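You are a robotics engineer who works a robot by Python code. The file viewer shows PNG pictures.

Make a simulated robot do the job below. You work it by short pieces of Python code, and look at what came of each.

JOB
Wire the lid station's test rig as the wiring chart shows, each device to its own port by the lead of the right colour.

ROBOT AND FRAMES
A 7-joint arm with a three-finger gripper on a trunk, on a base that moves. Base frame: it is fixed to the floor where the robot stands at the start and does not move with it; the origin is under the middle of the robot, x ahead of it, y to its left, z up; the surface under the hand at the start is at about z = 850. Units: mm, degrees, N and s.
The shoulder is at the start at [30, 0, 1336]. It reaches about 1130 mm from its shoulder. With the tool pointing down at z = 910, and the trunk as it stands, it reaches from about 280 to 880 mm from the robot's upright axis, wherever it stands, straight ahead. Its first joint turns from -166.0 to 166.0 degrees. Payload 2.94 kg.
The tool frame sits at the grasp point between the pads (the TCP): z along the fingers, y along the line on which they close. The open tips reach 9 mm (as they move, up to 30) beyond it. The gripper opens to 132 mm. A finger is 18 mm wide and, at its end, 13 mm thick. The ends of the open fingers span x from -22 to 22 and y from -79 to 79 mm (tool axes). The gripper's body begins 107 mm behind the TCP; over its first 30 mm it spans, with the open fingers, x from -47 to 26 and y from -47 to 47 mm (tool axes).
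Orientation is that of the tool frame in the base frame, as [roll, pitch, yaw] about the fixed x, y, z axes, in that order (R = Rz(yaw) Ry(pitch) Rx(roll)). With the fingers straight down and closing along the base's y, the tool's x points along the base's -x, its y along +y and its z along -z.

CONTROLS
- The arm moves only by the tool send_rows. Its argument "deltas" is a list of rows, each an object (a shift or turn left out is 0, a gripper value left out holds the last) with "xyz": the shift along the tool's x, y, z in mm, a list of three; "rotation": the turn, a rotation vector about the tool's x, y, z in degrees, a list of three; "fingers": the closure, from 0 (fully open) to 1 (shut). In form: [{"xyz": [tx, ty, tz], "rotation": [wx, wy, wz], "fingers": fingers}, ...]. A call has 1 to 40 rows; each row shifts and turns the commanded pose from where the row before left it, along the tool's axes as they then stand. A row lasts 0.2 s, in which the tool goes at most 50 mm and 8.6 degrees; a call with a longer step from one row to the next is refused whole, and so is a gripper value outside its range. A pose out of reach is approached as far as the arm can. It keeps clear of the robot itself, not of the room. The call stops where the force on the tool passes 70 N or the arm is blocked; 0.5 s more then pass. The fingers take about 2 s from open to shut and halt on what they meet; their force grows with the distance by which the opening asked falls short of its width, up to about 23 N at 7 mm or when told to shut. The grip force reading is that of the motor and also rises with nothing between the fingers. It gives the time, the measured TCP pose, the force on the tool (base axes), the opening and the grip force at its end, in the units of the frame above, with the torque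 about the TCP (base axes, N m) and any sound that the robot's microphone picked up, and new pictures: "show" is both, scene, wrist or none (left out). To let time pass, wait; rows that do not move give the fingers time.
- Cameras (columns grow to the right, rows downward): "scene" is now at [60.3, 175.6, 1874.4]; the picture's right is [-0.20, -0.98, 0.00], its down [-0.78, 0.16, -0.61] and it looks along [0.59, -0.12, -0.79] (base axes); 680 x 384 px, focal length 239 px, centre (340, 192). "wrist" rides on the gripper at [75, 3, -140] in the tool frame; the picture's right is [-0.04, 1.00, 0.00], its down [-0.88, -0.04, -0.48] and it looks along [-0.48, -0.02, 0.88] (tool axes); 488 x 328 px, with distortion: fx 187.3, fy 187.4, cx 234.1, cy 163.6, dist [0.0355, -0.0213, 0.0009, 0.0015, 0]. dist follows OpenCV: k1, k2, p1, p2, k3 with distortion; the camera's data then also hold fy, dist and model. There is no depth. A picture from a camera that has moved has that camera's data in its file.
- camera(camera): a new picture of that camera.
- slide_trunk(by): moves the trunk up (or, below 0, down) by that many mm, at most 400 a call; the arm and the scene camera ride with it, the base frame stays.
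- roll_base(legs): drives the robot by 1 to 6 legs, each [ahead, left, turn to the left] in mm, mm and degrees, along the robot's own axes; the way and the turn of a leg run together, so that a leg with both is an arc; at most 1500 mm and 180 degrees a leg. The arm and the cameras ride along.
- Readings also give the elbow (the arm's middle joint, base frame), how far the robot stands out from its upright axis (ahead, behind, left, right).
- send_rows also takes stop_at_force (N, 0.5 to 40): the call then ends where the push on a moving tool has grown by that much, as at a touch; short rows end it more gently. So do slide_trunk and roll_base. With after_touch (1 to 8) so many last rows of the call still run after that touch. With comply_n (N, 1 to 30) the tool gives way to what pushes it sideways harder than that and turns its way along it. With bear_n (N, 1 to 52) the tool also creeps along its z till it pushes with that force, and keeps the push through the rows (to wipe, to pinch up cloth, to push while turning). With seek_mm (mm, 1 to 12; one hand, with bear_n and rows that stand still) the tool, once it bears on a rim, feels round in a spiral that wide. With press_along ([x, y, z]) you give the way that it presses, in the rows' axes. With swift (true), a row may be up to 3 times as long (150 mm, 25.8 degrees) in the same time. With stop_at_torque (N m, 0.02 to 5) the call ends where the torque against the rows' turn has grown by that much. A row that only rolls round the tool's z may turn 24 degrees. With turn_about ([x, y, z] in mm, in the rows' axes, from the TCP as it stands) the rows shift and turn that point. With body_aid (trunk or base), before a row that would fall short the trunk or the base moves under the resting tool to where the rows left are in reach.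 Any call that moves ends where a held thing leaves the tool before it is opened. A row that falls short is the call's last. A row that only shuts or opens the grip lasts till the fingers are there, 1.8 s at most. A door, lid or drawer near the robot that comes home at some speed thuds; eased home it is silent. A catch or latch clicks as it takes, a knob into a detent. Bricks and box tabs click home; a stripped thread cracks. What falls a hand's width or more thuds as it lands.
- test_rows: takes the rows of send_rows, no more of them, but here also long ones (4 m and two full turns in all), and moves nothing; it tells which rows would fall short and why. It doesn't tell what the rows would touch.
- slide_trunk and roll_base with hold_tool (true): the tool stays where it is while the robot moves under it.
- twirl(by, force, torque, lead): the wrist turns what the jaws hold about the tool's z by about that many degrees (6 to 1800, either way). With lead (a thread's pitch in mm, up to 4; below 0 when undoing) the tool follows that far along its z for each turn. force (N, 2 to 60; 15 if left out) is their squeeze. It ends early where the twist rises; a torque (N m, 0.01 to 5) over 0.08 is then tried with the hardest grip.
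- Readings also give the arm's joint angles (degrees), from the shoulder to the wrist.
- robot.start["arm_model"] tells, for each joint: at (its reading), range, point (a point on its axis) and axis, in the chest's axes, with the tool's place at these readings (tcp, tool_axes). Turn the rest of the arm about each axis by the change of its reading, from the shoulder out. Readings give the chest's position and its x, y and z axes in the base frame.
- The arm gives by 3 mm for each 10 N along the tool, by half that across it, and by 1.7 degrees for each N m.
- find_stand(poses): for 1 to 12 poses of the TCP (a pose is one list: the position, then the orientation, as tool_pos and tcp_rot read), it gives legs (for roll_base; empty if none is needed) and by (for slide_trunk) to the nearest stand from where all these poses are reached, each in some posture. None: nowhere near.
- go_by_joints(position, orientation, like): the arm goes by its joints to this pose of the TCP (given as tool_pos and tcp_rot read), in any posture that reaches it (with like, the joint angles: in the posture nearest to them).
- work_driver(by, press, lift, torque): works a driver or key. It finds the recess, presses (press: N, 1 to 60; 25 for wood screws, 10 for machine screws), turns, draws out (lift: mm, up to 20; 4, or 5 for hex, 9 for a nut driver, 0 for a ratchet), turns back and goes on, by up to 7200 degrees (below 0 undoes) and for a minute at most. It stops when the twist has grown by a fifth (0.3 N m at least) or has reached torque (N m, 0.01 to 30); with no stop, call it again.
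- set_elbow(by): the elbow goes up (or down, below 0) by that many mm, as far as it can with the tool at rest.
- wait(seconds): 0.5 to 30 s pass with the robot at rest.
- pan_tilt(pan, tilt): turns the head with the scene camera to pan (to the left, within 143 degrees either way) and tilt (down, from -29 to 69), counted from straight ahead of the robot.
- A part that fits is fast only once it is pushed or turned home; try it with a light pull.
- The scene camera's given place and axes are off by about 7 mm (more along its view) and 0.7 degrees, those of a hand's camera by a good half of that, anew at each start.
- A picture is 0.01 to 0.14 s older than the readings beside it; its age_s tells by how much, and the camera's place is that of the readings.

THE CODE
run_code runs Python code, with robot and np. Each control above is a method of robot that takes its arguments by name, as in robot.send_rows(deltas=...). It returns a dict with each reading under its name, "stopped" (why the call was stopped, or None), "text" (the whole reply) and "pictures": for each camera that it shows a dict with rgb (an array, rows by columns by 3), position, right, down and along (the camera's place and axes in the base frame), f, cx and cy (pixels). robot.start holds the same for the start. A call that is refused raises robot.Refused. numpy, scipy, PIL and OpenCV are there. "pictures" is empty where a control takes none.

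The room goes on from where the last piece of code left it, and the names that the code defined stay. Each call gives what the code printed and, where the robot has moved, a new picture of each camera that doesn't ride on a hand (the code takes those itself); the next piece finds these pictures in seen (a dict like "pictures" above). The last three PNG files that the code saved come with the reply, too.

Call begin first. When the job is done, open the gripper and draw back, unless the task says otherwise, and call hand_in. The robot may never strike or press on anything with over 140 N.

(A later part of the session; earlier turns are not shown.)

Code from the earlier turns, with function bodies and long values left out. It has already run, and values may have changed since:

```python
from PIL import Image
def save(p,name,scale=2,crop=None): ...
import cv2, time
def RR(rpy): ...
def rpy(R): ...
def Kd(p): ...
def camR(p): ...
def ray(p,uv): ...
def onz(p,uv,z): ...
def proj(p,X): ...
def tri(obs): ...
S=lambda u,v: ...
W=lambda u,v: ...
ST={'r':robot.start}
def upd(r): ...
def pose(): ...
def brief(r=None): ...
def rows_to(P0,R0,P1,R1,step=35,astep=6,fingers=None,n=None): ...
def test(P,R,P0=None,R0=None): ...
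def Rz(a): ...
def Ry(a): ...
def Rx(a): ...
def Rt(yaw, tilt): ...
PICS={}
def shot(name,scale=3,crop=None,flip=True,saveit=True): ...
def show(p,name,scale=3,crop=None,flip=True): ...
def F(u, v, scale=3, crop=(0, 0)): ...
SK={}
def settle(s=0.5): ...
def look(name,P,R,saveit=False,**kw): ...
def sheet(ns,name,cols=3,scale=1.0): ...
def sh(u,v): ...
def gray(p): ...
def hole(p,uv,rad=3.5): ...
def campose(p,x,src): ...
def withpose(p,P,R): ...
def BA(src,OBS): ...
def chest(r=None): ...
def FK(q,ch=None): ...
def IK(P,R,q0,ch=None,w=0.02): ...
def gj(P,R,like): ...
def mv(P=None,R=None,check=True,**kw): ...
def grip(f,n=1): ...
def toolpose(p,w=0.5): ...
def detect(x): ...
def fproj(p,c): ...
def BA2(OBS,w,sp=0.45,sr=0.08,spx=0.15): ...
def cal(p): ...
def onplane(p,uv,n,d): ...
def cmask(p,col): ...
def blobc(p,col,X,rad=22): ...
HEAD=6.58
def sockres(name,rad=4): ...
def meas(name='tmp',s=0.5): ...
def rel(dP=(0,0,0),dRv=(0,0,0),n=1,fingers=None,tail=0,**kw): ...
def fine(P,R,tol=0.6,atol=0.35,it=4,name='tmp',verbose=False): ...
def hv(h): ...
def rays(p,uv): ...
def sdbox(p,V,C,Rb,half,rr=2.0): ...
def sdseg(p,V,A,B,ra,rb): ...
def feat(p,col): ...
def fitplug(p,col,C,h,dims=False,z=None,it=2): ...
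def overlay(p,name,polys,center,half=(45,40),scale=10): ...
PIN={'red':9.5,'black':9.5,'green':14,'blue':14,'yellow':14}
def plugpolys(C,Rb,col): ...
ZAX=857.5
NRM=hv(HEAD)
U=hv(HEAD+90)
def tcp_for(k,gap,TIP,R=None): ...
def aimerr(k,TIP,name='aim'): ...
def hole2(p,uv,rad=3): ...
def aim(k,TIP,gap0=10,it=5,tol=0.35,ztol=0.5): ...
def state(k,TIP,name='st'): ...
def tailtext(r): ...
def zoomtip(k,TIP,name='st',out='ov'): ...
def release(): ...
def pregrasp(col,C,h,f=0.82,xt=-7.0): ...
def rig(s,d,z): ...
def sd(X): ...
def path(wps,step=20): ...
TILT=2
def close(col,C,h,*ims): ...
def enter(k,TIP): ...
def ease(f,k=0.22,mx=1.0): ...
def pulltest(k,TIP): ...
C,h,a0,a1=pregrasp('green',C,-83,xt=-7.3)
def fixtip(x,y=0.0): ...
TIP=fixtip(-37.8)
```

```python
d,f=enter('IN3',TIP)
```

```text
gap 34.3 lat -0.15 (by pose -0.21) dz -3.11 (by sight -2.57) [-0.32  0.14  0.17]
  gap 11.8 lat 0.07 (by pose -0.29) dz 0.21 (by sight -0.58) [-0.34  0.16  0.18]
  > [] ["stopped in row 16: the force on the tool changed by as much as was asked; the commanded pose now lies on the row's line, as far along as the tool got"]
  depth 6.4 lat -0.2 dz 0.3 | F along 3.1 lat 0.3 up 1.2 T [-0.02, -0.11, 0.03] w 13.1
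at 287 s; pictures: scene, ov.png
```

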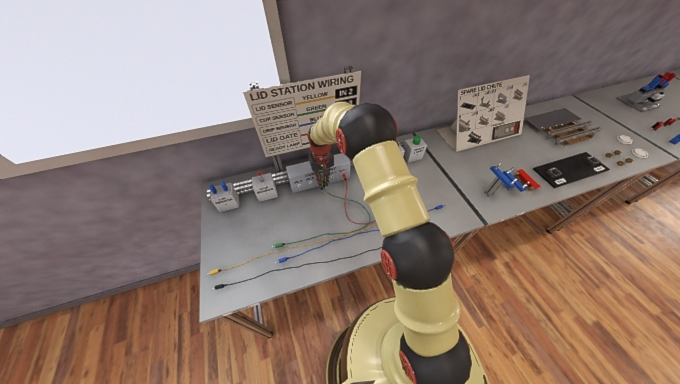

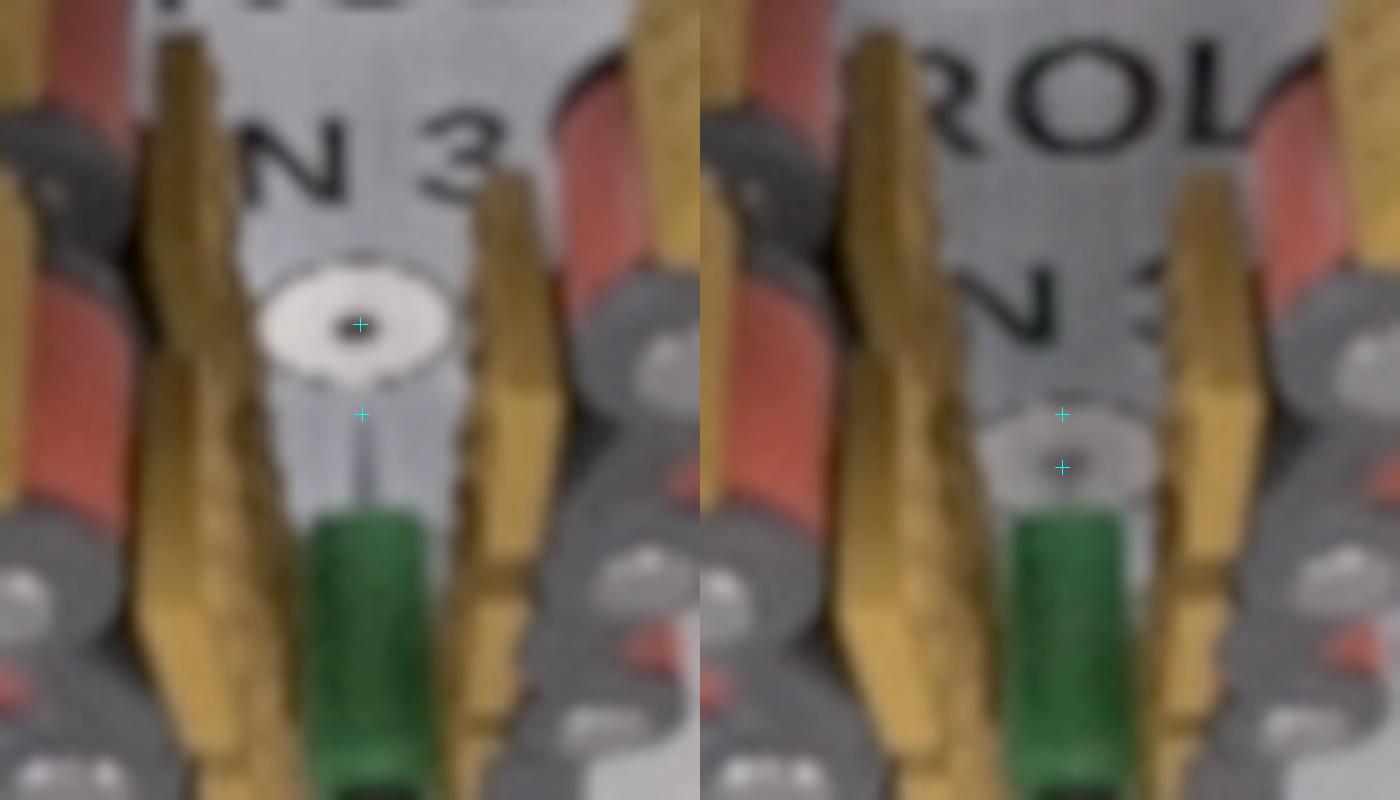

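```python
def home(k,TIP,f,force=16):
    ease(f)
    r=rel(18*NRM,n=36,stop_at_force=force);tailtext(r);d,f=state(k,TIP);zoomtip(k,TIP)
    return 'snap' in r['text'],d,f
snap,d,f=home('IN3',TIP,f)
if snap and d>12 and pulltest('IN3',TIP):
    release()
    mv(rig(0,90,990),Rt(HEAD,TILT),fingers=0.2,quiet=True)
    mv(rig(30,210,1020),Rt(HEAD,TILT),fingers=0.0,quiet=True);meas('v0');show(PICS['v0'],'v0')
```

```text
> ['heard: snap'] ['heard: snap', "stopped in row 34: the force on the tool changed by as much as was asked; the commanded pose now lies on the row's line, as far along as the tool got"]
  depth 14.2 lat -0.1 dz -0.5 | F along -2.9 lat 0.0 up 0.9 T [-0.01, 0.07, 0.01] w 13.1
  depth 14.1 lat -0.1 dz -0.5 | F along -2.3 lat -0.0 up 0.2 T [0.02, 0.12, 0.0] w 13.1
  depth 14.2 lat -0.0 dz -0.3 | F along 0.0 lat 1.4 up -0.3 T [0.05, 0.07, 0.07] w 13.1
  depth 14.1 lat -0.1 dz -0.3 | F along 1.1 lat 2.7 up -0.8 T [0.04, 0.04, 0.1] w 13.1
  depth 14.0 lat -0.2 dz -0.4 | F along 3.3 lat 2.4 up -1.4 T [0.03, 0.03, 0.06] w 13.1
  depth 13.5 lat 0.5 dz -0.9 | F along -0.5 lat 3.1 up -0.1 T [0.03, 0.03, 0.08] w 13.1
 pull ok True
  > [] []
  > [] []
at 307 s; pictures: scene, ov.png, v0.png
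```

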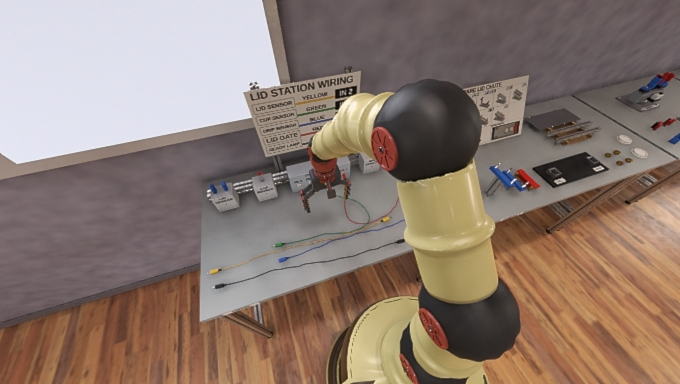

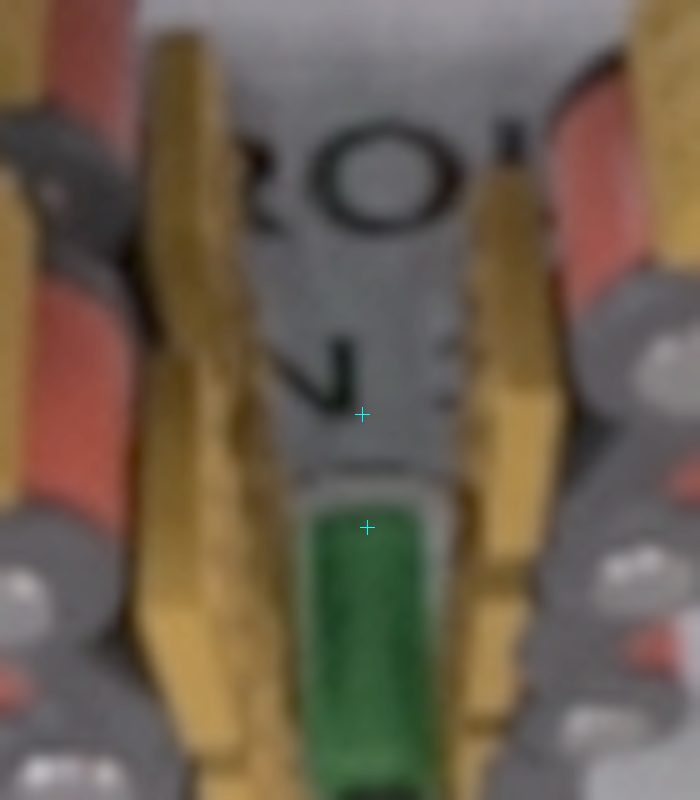

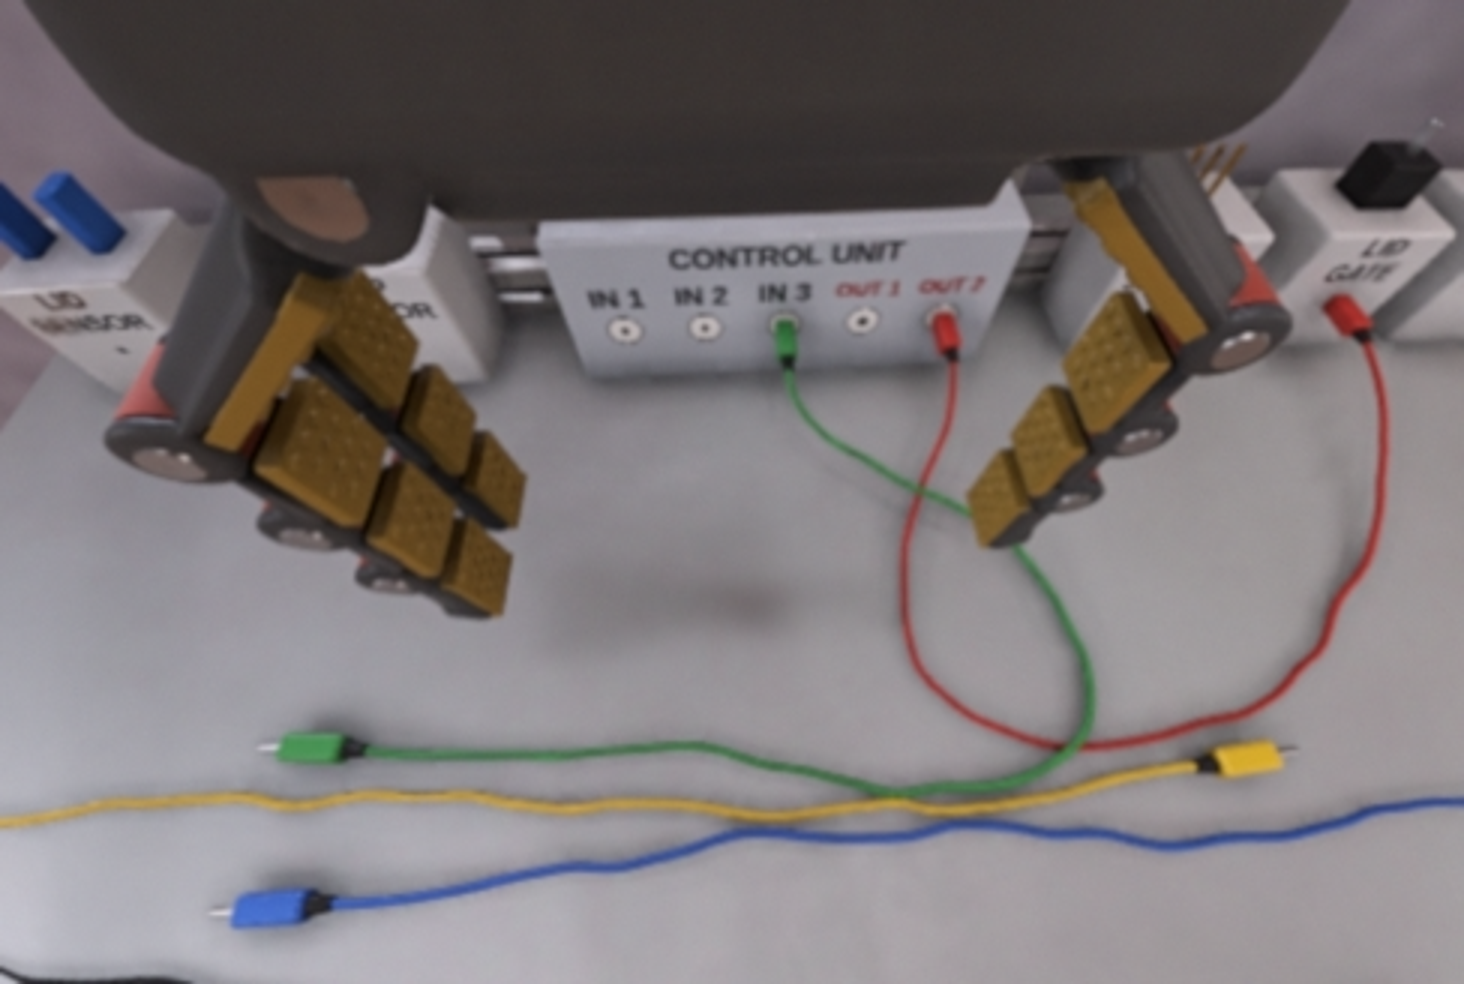

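```python
C=onz(cal('v0'),F(312,747),ZAX+2);print(C,sd(C),[sd(onz(cal('v0'),F(*a),853)) for a in [(310,805),(380,797),(250,800)]])
mv(rig(200,210,970),Rt(70,TILT),fingers=0.62,quiet=True)
mv(C+[0,0,55]-9*hv(97),Rt(97,TILT),quiet=True);meas('h1');p=cal('h1')
C,h,e=fitplug(p,'green',C,97,it=3);print(C,h,e)
def footprint(C,h,w,back=8.5):
    T=lambda x0,x1,y0,y1:[C-back*hv(h)+x*hv(h)+y*hv(h+90)+[0,0,852-C[2]] for x,y in [(x0,y0),(x1,y0),(x1,y1),(x0,y1),(x0,y0)]]
    return [T(4,22,w/2,w/2+13),T(-22,-4,w/2,w/2+13),T(-9,9,-w/2,-w/2-13)]
overlay(p,'ov',plugpolys(C,Rz(h),'green')+footprint(C,h,20),C,half=(50,45));
```

```text
[534.49 469.25 859.5 ] (245, 236) [(242, 261), (210, 260), (271, 258)]
[533.79 469.18 857.5 ] 91.10053822638451 0.07192001772952919
at 312 s; pictures: scene, ov.png
```

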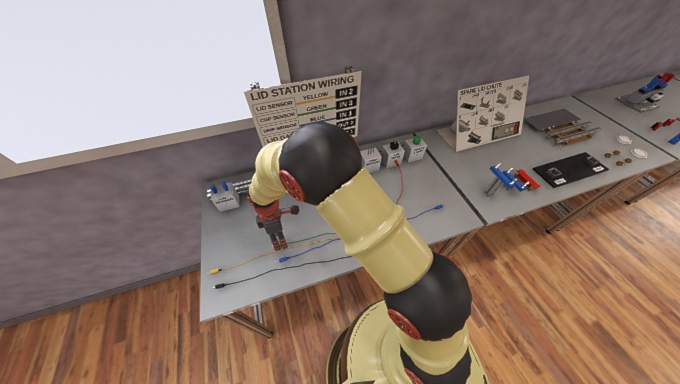

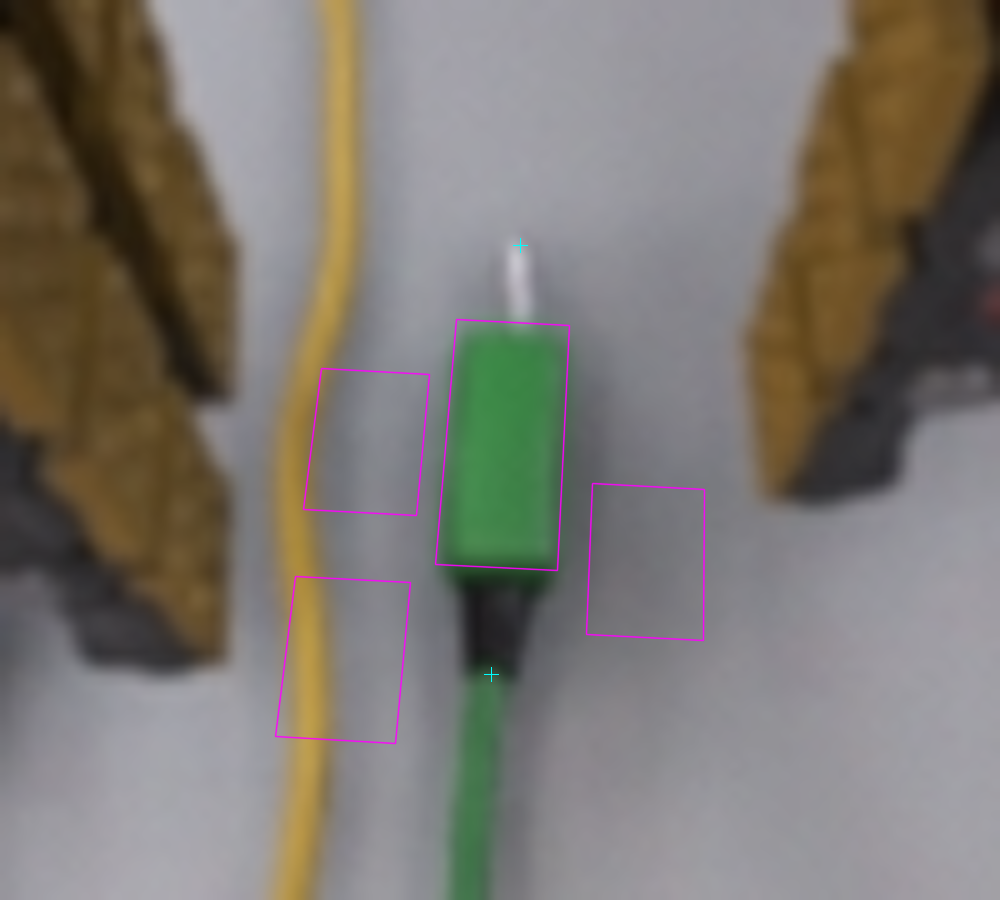

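```python
def slide(C,h,shift,h2=None):
    Pg=C-6*hv(h);Pg[2]=885.0;Rg=Rt(h,TILT)
    grip(0.83);mv(Pg+[0,0,18],Rg,quiet=True);fine(Pg+[0,0,18],Rg,it=2,tol=0.9,atol=0.5)
    r=rel([0,0,-18],n=6,stop_at_force=3);assert not r['stopped']
    grip(0.875);r=rel(shift,(0,0,0) if h2 is None else (0,0,h2-h),n=8,stop_at_force=5);tailtext(r)
    grip(0.83);rel([0,0,30],n=3)
slide(C,h,14*hv(h-90))
C,h,a0,a1=pregrasp('green',C+12*hv(h-90),h,xt=-7.0,f=0.835)
overlay(cal('h1'),'ov2',plugpolys(C,Rz(h),'green')+footprint(C,h,22),C,half=(50,45),scale=7);
TIP=close('green',C,h,a1)
```

```text
> [] []
hover fit [545.34 468.78 857.5 ] 88.32864002526374 0.0741740505728948
 in tool [-6.13  0.03 25.29] heading 87.8 z 882.6 er [ 0.   -0.33  0.21] F [0.29, -0.13, 0.15]
 in tool [-6.6  -0.28 23.89] heading 87.9 z 881.2 er [ 0.11  0.12 -0.28] F [0.29, 0.1, 0.01]
 touch z 880.8785658762577 [0.57, -0.13, 1.15] 17.6
Traceback (most recent call last):
  File "code46", line 11, in <module>
    TIP=close('green',C,h,a1)
  File "code35", line 7, in close
    assert P[2]<880.2
           ^^^^^^^^^^
AssertionError
at 333 s; pictures: scene, ov2.png
```

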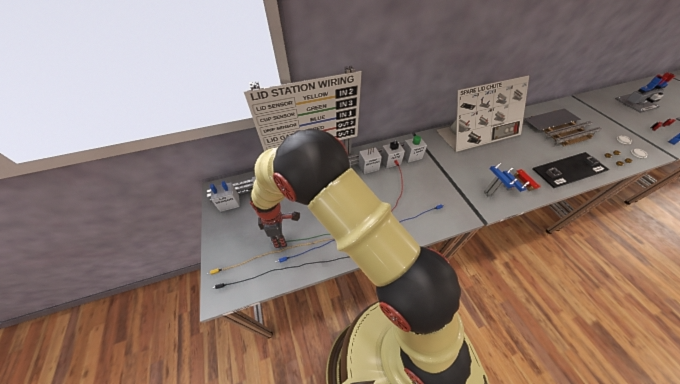

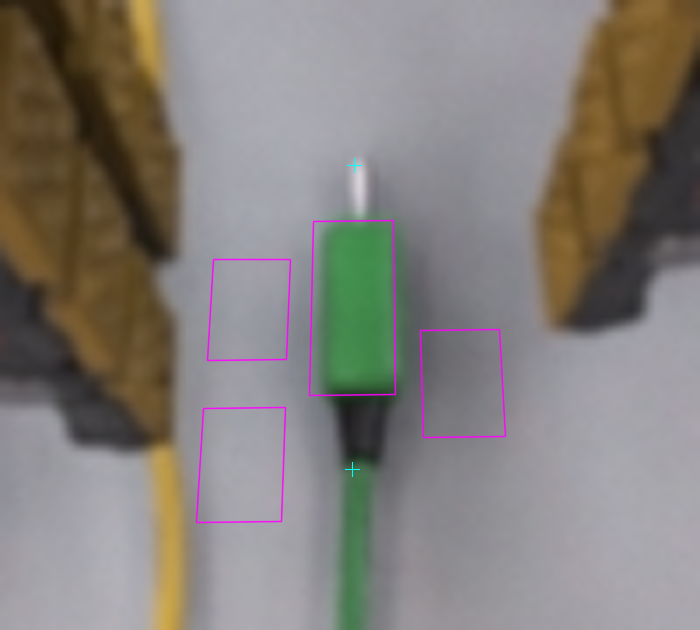

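```python
overlay(cal('g1'),'ov',[],C,half=(50,45));print(PICS['g1']['tp'],toolpose(PICS['g1'],0.99)[0])
r=rel([0,0,2]);print(meas()[0],ST['r']['mean force'])
r=rel([0,0,-8],n=16,stop_at_force=3.5);tailtext(r);print(meas()[0],PICS['tmp']['tp'],ST['r']['mean force'])
```

```text
[545.2 461.2 880.6] [545.03 461.37 881.16]
[543.96 460.35 881.86] [0.0, 0.16, 0.13]
  > [] ["stopped in row 8: the force on the tool changed by as much as was asked; the commanded pose now lies on the row's line, as far along as the tool got"]
[543.71 460.78 879.48] [544.5 460.7 879.2] [0.27, -0.03, 0.1]
at 337 s; pictures: scene, ov.png
```

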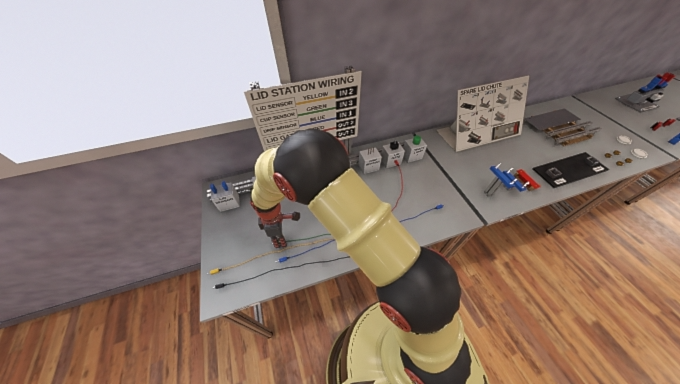

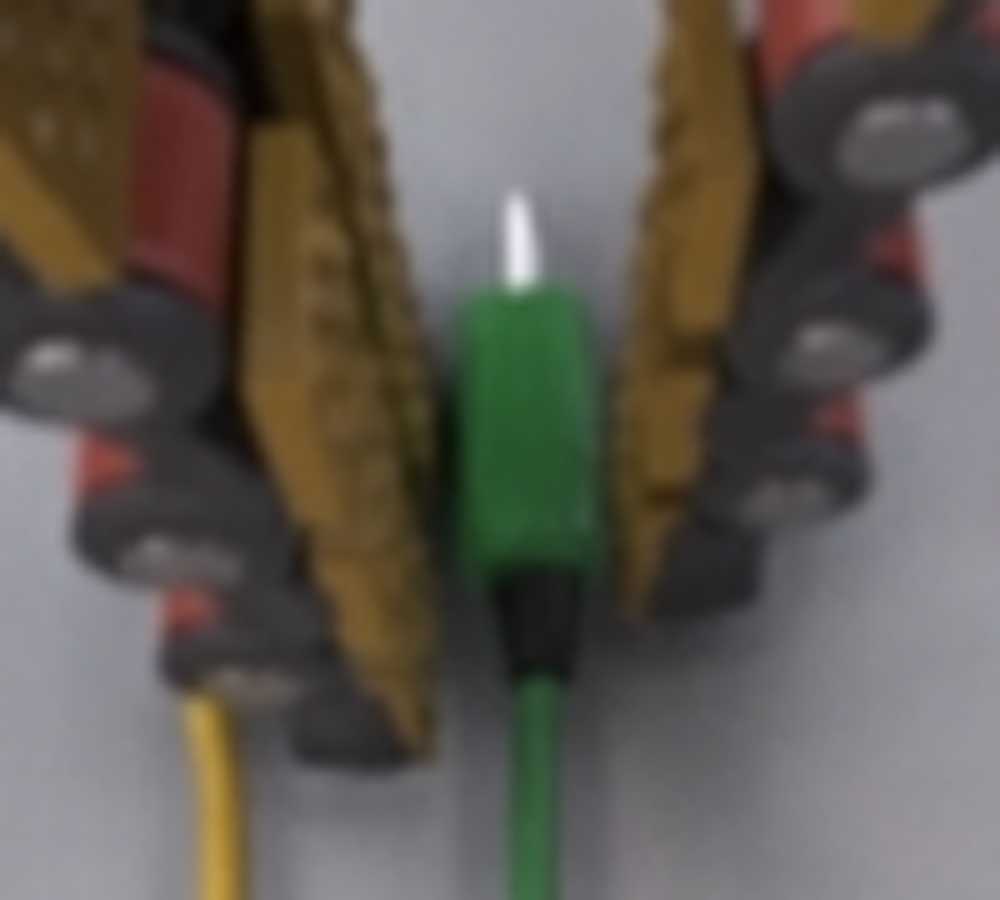

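```python
def close(col,C,h,*ims,touch=True):
    if touch:
        grip(0.868);settle(0.5)
        r=rel([0,0,-8],n=16,stop_at_force=3.2);assert r['stopped'],r['text']
        P,R=meas('g1');print(' touch z',P[2],ST['r']['mean force'],ST['r']['grip_width'])
        assert P[2]<881.2
    r=grip(1.0);meas('g2');p=cal('g2');print(' grip',ST['r']['grip_width'],ST['r']['mean force'],p['TP'])
    assert 12<ST['r']['grip_width']<14.5
    C2,h2,e=fitplug(p,col,C,h,z=p['TP'][2]-21.7);t=p['TR'].T@(C2-p['TP']);print(' held',t,h2-h,e)
    tip=fixtip(t[0]-14.7-PIN[col]-(1.0 if col in('red','yellow') else 0.2))
    a2,_=overlay(p,None,plugpolys(C2,Rz(h),col)+[[p['TP']+p['TR']@tip]],C2,half=(24,40))
    rel([0,0,14],n=4);meas('g3',1.0);p3=cal('g3');print(' lifted',ST['r']['grip_width'],ST['r']['mean force'])
    a3,_=overlay(p3,None,[[p3['TP']+p3['TR']@tip]],p3['TP']+p3['TR']@t,half=(24,40))
    Image.fromarray(np.hstack([ims[0],a2,a3])).save('ov.png');print(' TIP',tip)
    return tip
TIP=close('green',C,h,a1,touch=False)
```

```text
grip 12.9 [-0.12, 0.14, 0.12] [544.09 459.78 878.99]
 held [-7.45  0.44 21.99] -1.0372610271162443 0.104749109003137
 lifted 12.9 [0.2, 0.06, -0.4]
 TIP [-36.35   0.    23.47]
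at 340 s; pictures: scene, ov.png
```

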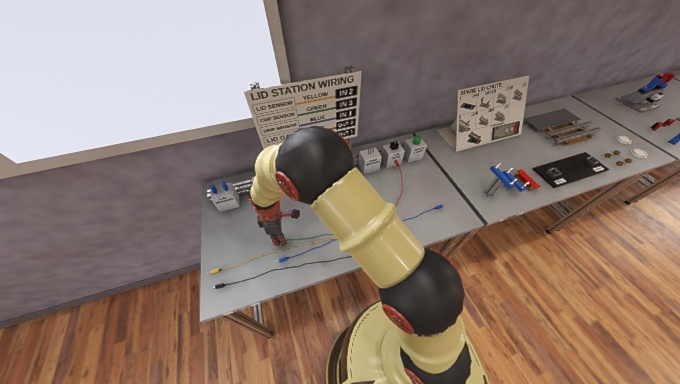

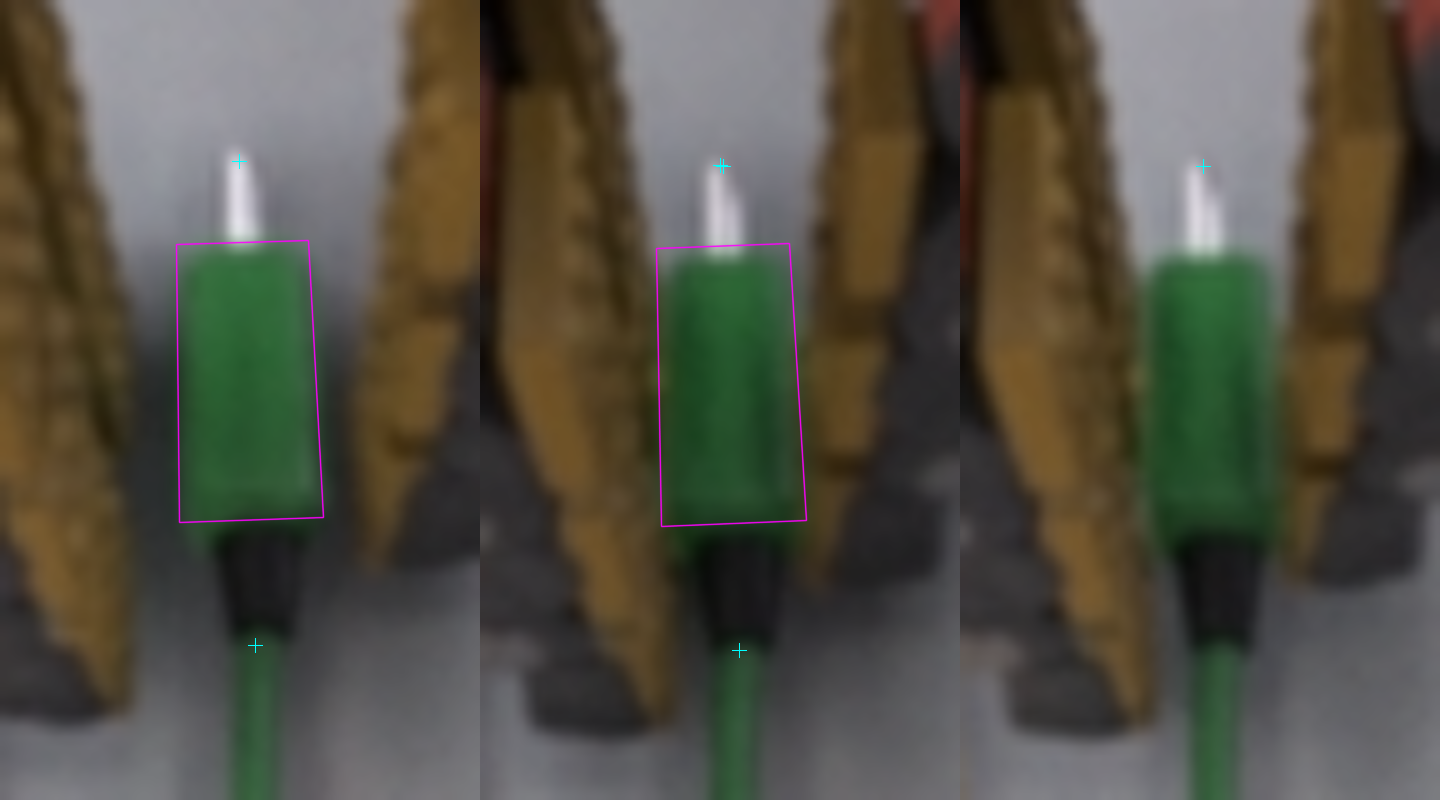

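```python
path([(260,190,910,70),(270,130,918,30),(250,75,918,HEAD)],step=14)
meas('a0');show(PICS['a0'],'a0',2)
d,f=enter('CUP',TIP)
```

```text
> [] []
t 344.0 pos [693.4, 491.2, 919.2] rot [180.0, 2.3, -173.8] F [-0.4, 0.5, -0.3] T [0.03, -0.04, -0.01] w 12.9 ff 22.5 stop None J [-31.0, 39.7, 18.4, 72.4, -1.4, 47.0, 25.8]
  gap 38.5 lat 0.74 (by pose 1.75) dz -2.36 (by sight -2.35) [0.04 0.32 0.37]
  gap 9.9 lat -1.23 (by pose -2.16) dz 0.03 (by sight -0.91) [0.03 0.36 0.33]
  gap 8.9 lat -0.15 (by pose -0.19) dz 0.35 (by sight -0.36) [0.03 0.31 0.37]
  > [] ["stopped in row 16: the force on the tool changed by as much as was asked; the commanded pose now lies on the row's line, as far along as the tool got"]
  depth 4.8 lat -0.8 dz 0.8 | F along 2.3 lat 1.1 up -0.0 T [0.04, -0.07, 0.04] w 12.9
at 353 s; pictures: scene, a0.png, ov.png
```

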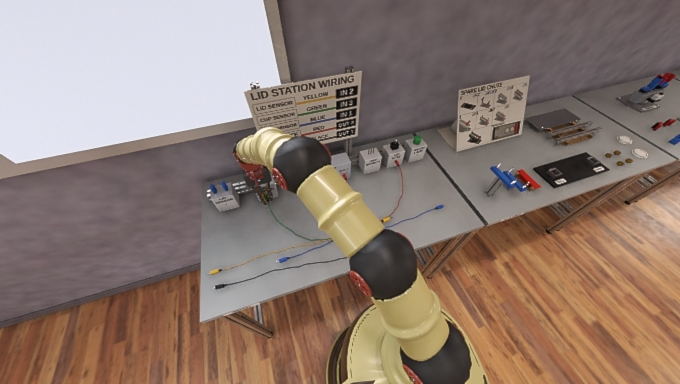

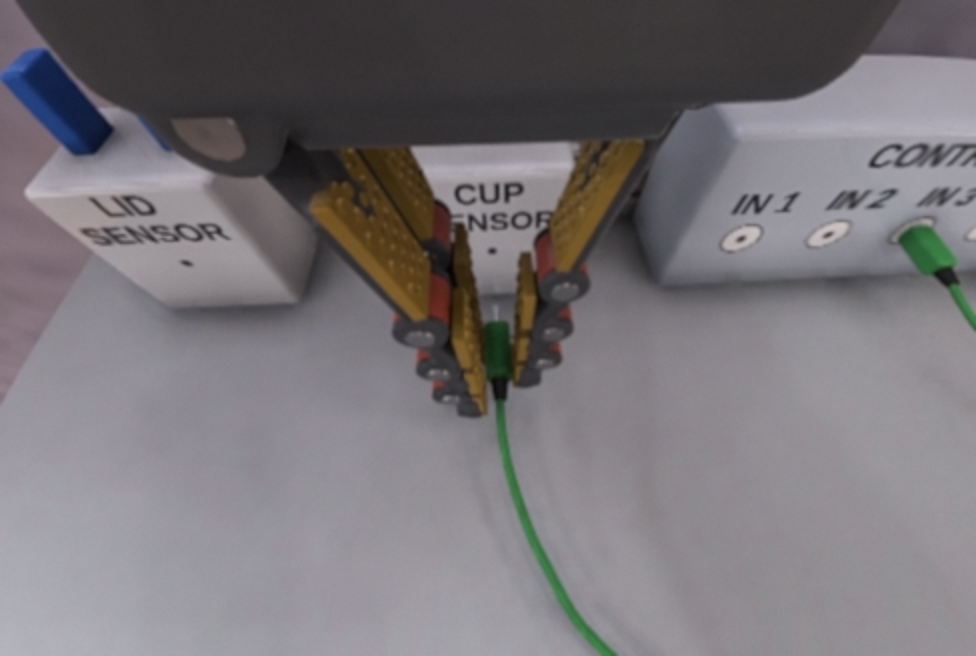

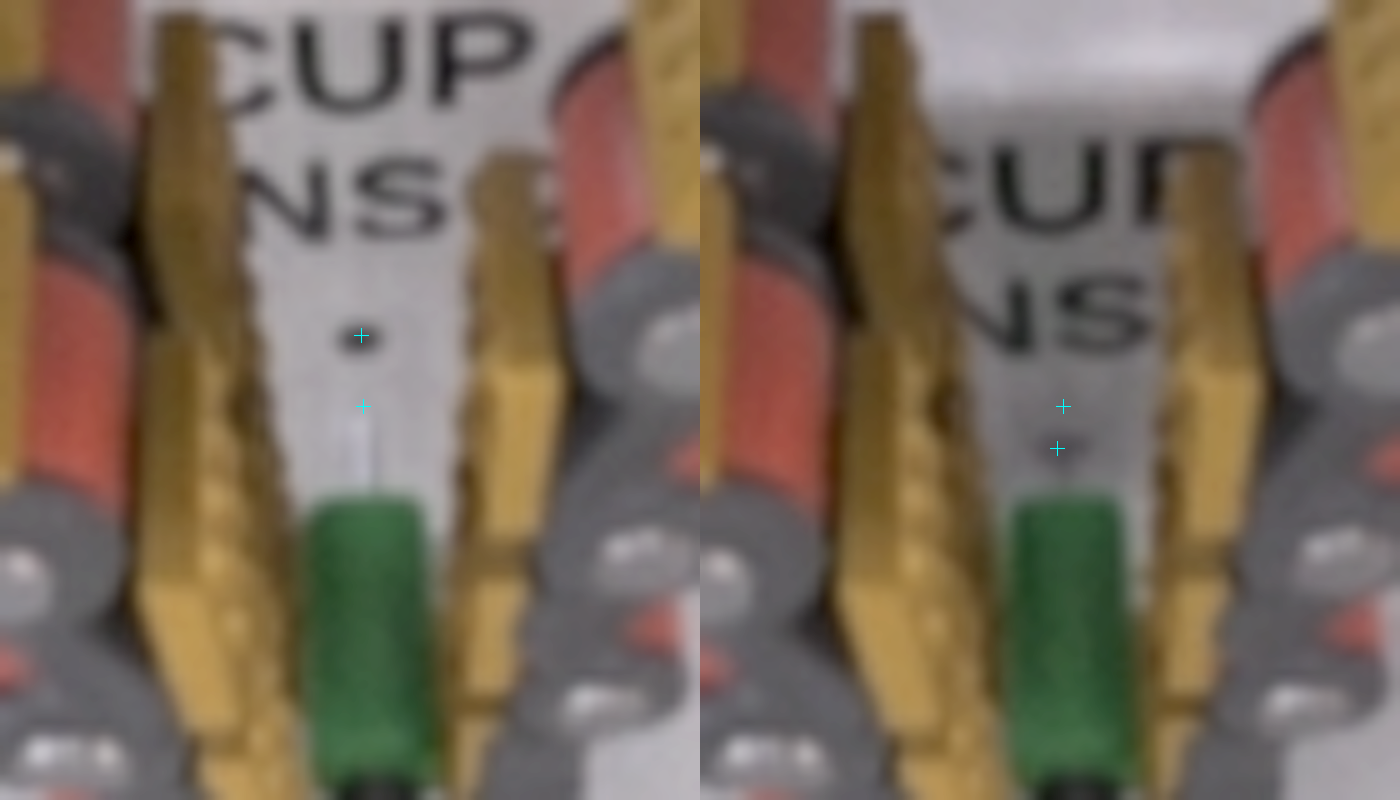

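```python
snap,d,f=home('CUP',TIP,f)
if snap and d>12 and pulltest('CUP',TIP):
    release()
    mv(rig(250,90,1000),Rt(HEAD,TILT),fingers=0.4,quiet=True)
    mv(rig(-80,230,1020),Rt(HEAD,TILT),fingers=0.0,quiet=True);meas('v0');show(PICS['v0'],'v0')
```

```text
> ['heard: snap'] ['heard: snap', "stopped in row 32: the force on the tool changed by as much as was asked; the commanded pose now lies on the row's line, as far along as the tool got"]
  depth 13.1 lat 0.4 dz 0.7 | F along -1.7 lat 1.5 up 1.4 T [0.06, 0.09, 0.07] w 12.9
  depth 13.1 lat 0.5 dz 0.7 | F along -1.5 lat 2.6 up 0.7 T [0.06, 0.08, 0.1] w 12.9
  depth 13.1 lat 0.4 dz 0.7 | F along -1.4 lat 2.1 up 0.6 T [0.04, 0.05, 0.14] w 12.9
  depth 13.3 lat -0.0 dz 1.0 | F along 2.0 lat -0.3 up 2.0 T [-0.02, -0.1, 0.02] w 12.9
  depth 13.0 lat 0.1 dz 0.5 | F along 3.2 lat -1.8 up 0.9 T [-0.07, -0.06, -0.05] w 12.9
  depth 13.1 lat 0.2 dz 0.5 | F along 1.2 lat -1.0 up 1.1 T [-0.01, -0.05, -0.03] w 12.9
 pull ok True
  > [] []
  > [] []
at 374 s; pictures: scene, ov.png, v0.png
```

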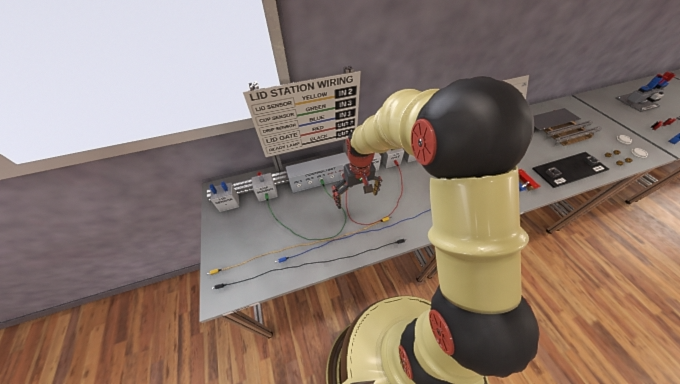

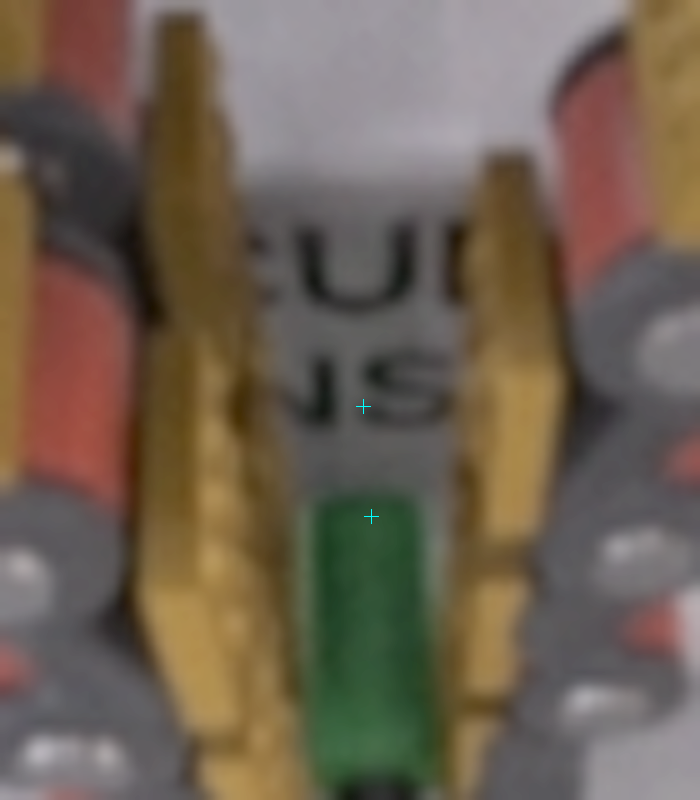

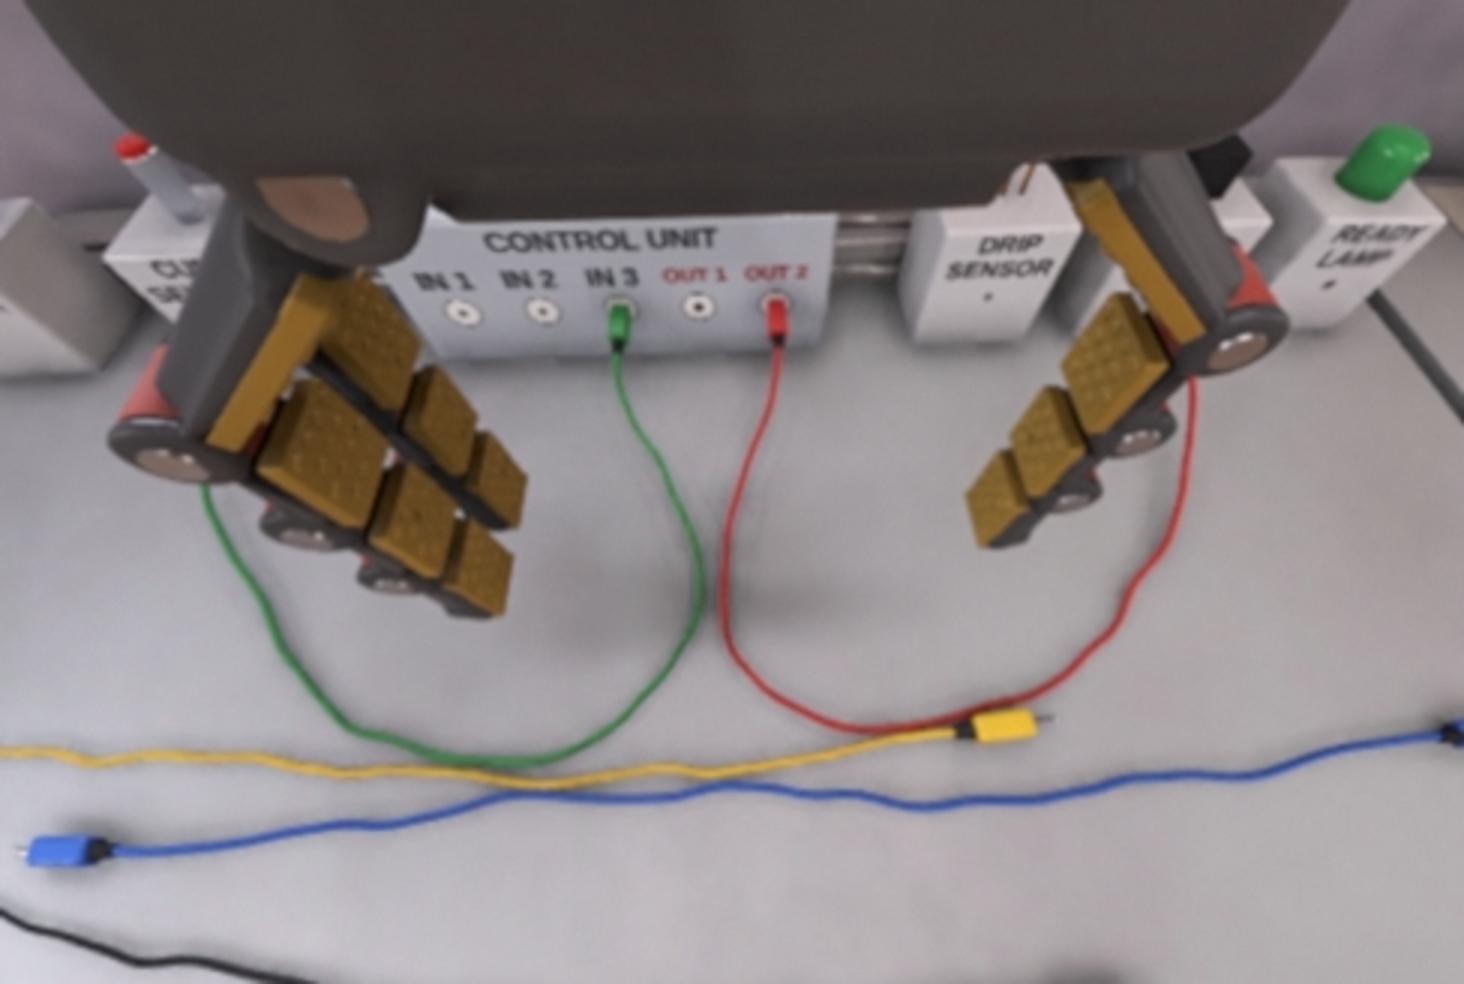

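```python
def topview(p,name,s0,s1,d0,d1,z=853,sc=3):
    s=np.arange(s1,s0,-1/sc);d=np.arange(d0,d1,1/sc);Sg,Dg=np.meshgrid(s,d)
    X=SK['IN3'][None]+Sg.reshape(-1,1)*U-Dg.reshape(-1,1)*NRM;X[:,2]=z
    c=(X-p['position'])@camR(p);uv=fproj(p,c).reshape(*Sg.shape,2).astype(np.float32)
    a=cv2.remap(np.asarray(p['rgb']).astype(np.uint8),uv[...,0],uv[...,1],cv2.INTER_CUBIC)
    for k in range(int(np.ceil(s0/50))*50,int(s1),50):
        x=int((s1-k)*sc);cv2.line(a,(x,0),(x,a.shape[0]),(0,200,200),1);cv2.putText(a,str(k),(x+2,14),0,0.5,(0,0,0),1)
    for k in range(int(np.ceil(d0/50))*50,int(d1),50):
        y=int((k-d0)*sc);cv2.line(a,(0,y),(a.shape[1],y),(0,200,200),1);cv2.putText(a,str(k),(2,y-2),0,0.5,(0,0,0),1)
    Image.fromarray(a).save(name+'.png')
mv(rig(-230,200,970),Rt(HEAD,TILT),quiet=True);meas('v1')
topview(cal('v1'),'top',-450,0,100,330)
```

```text
at 376 s; pictures: scene, top.png
```

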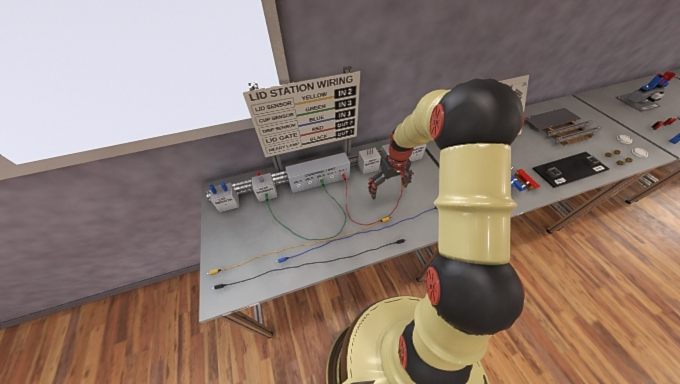

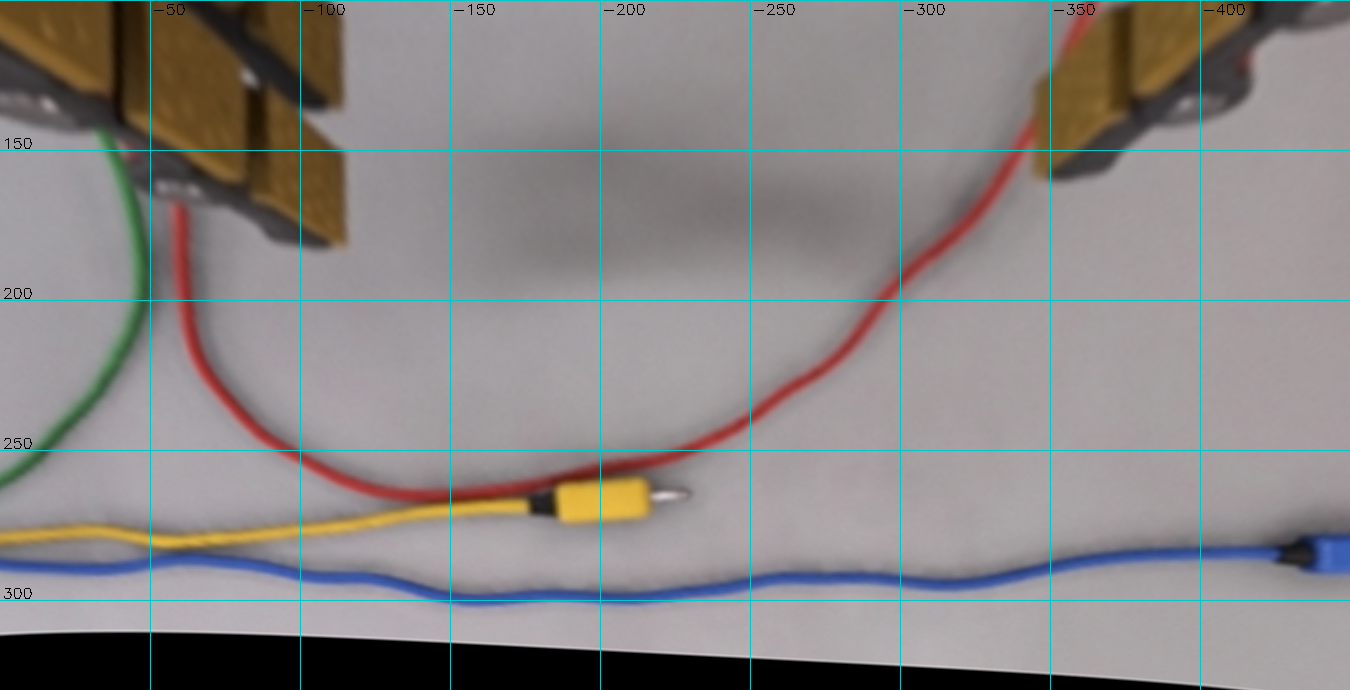

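```python
Rs=Rt(HEAD-90,0)
mv(rig(-268,262,930),Rs,fingers=0.97,quiet=True)
mv(rig(-268,262,895),Rs,quiet=True);fine(rig(-268,262,892),Rs,it=2,tol=1,atol=0.5)
r=rel([0,0,-20],n=20,stop_at_force=3);P,_=meas();print(P,sd(P));assert r['stopped'] and P[2]<879.3
rel([0,0,1.0])
for ds,dd in [(8,-26),(45,-25),(25,-20)]:
    r=rel(ds*U-dd*NRM,n=6,stop_at_force=5);tailtext(r);brief()
    if r['stopped']: break
rel(-4*NRM+[0,0,3]);rel([0,0,60],n=3)
mv(rig(-230,200,970),Rt(HEAD,TILT),fingers=0,quiet=True);meas('v1')
topview(cal('v1'),'top',-450,0,100,330)
```

```text
[567.95 -44.79 876.88] (-270, 262)
  > [] []
t 389.7 pos [592.9, -32.8, 877.9] rot [-180.0, 0.1, 96.6] F [-1.2, -0.3, 1.5] T [0.04, -0.01, 0.01] w 3.6 ff 0.0 stop None J [17.6, 21.4, 32.0, 95.9, 0.0, 30.4, 65.8]
  > [] []
t 392.3 pos [611.7, 15.6, 878.3] rot [179.9, 0.1, 96.6] F [0.5, -1.5, 0.8] T [0.01, -0.04, 0.02] w 3.6 ff 0.1 stop None J [12.1, 22.0, 31.8, 94.9, -0.1, 30.9, 71.4]
  > [] []
t 394.0 pos [628.6, 41.0, 879.1] rot [179.9, 0.1, 96.5] F [-0.4, -1.9, 1.9] T [-0.01, 0.0, -0.02] w 3.6 ff 0.0 stop None J [9.1, 23.2, 31.2, 93.3, -0.1, 32.0, 74.5]
at 400 s; pictures: scene, top.png
```

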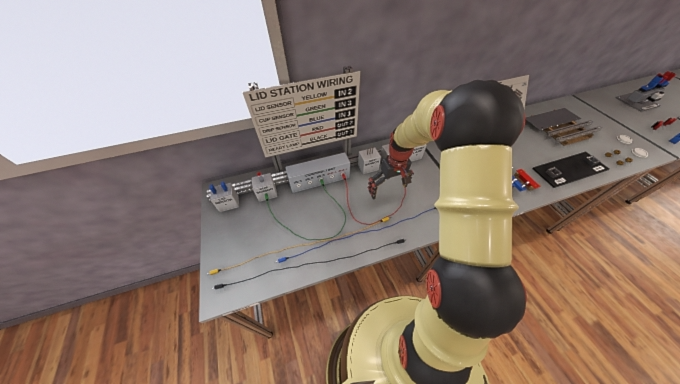

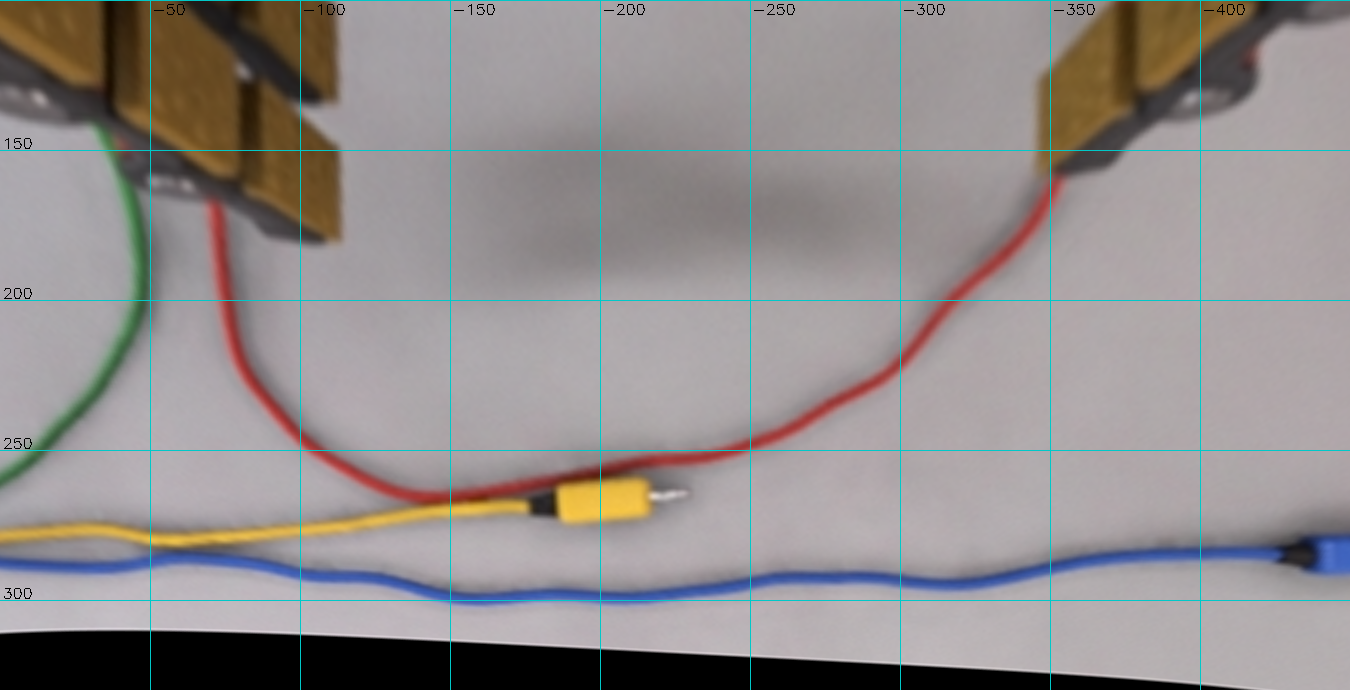

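```python
C,h,e=fitplug(cal('v1'),'yellow',rig(-201,267,ZAX),-81,it=3);print(C,h,e,sd(C))
Rg=Rt(h,TILT);Pg=C-8.8*hv(h);Pg[2]=880
P0=rig(-280,266,930);print(sd(Pg),sd(Pg+85*hv(h)))
mv(P0,Rg,fingers=0.96,quiet=True);P0[2]=893
mv(P0,Rg,quiet=True);fine(P0,Rg,it=2,tol=1,atol=0.5)
r=rel([0,0,-20],n=20,stop_at_force=3);P,_=meas();print(P,sd(P));assert r['stopped'] and P[2]<879.8
rel([0,0,1.8]);grip(0.83);P,_=meas();print(P,ST['r']['mean force'])
Q=Pg+62*hv(h);Q[2]=P[2]
rel(Q-P,n=6,stop_at_force=5);P,_=meas('q');print(P,Q,ST['r']['mean force']);show(PICS['q'],'q',5,(120,90,380,290))
```

```text
[555.85  22.09 857.5 ] -79.24093410349315 0.07667379057749228 (-202, 266)
(-193, 267) (-278, 261)
[566.56 -56.05 878.38] (-281, 265)
[566.79 -56.9  880.08] [-0.45, 0.1, 1.3]
[566.05 -28.84 880.56] [565.79 -30.17 880.08] [0.44, 0.11, 0.06]
at 417 s; pictures: scene, q.png
```

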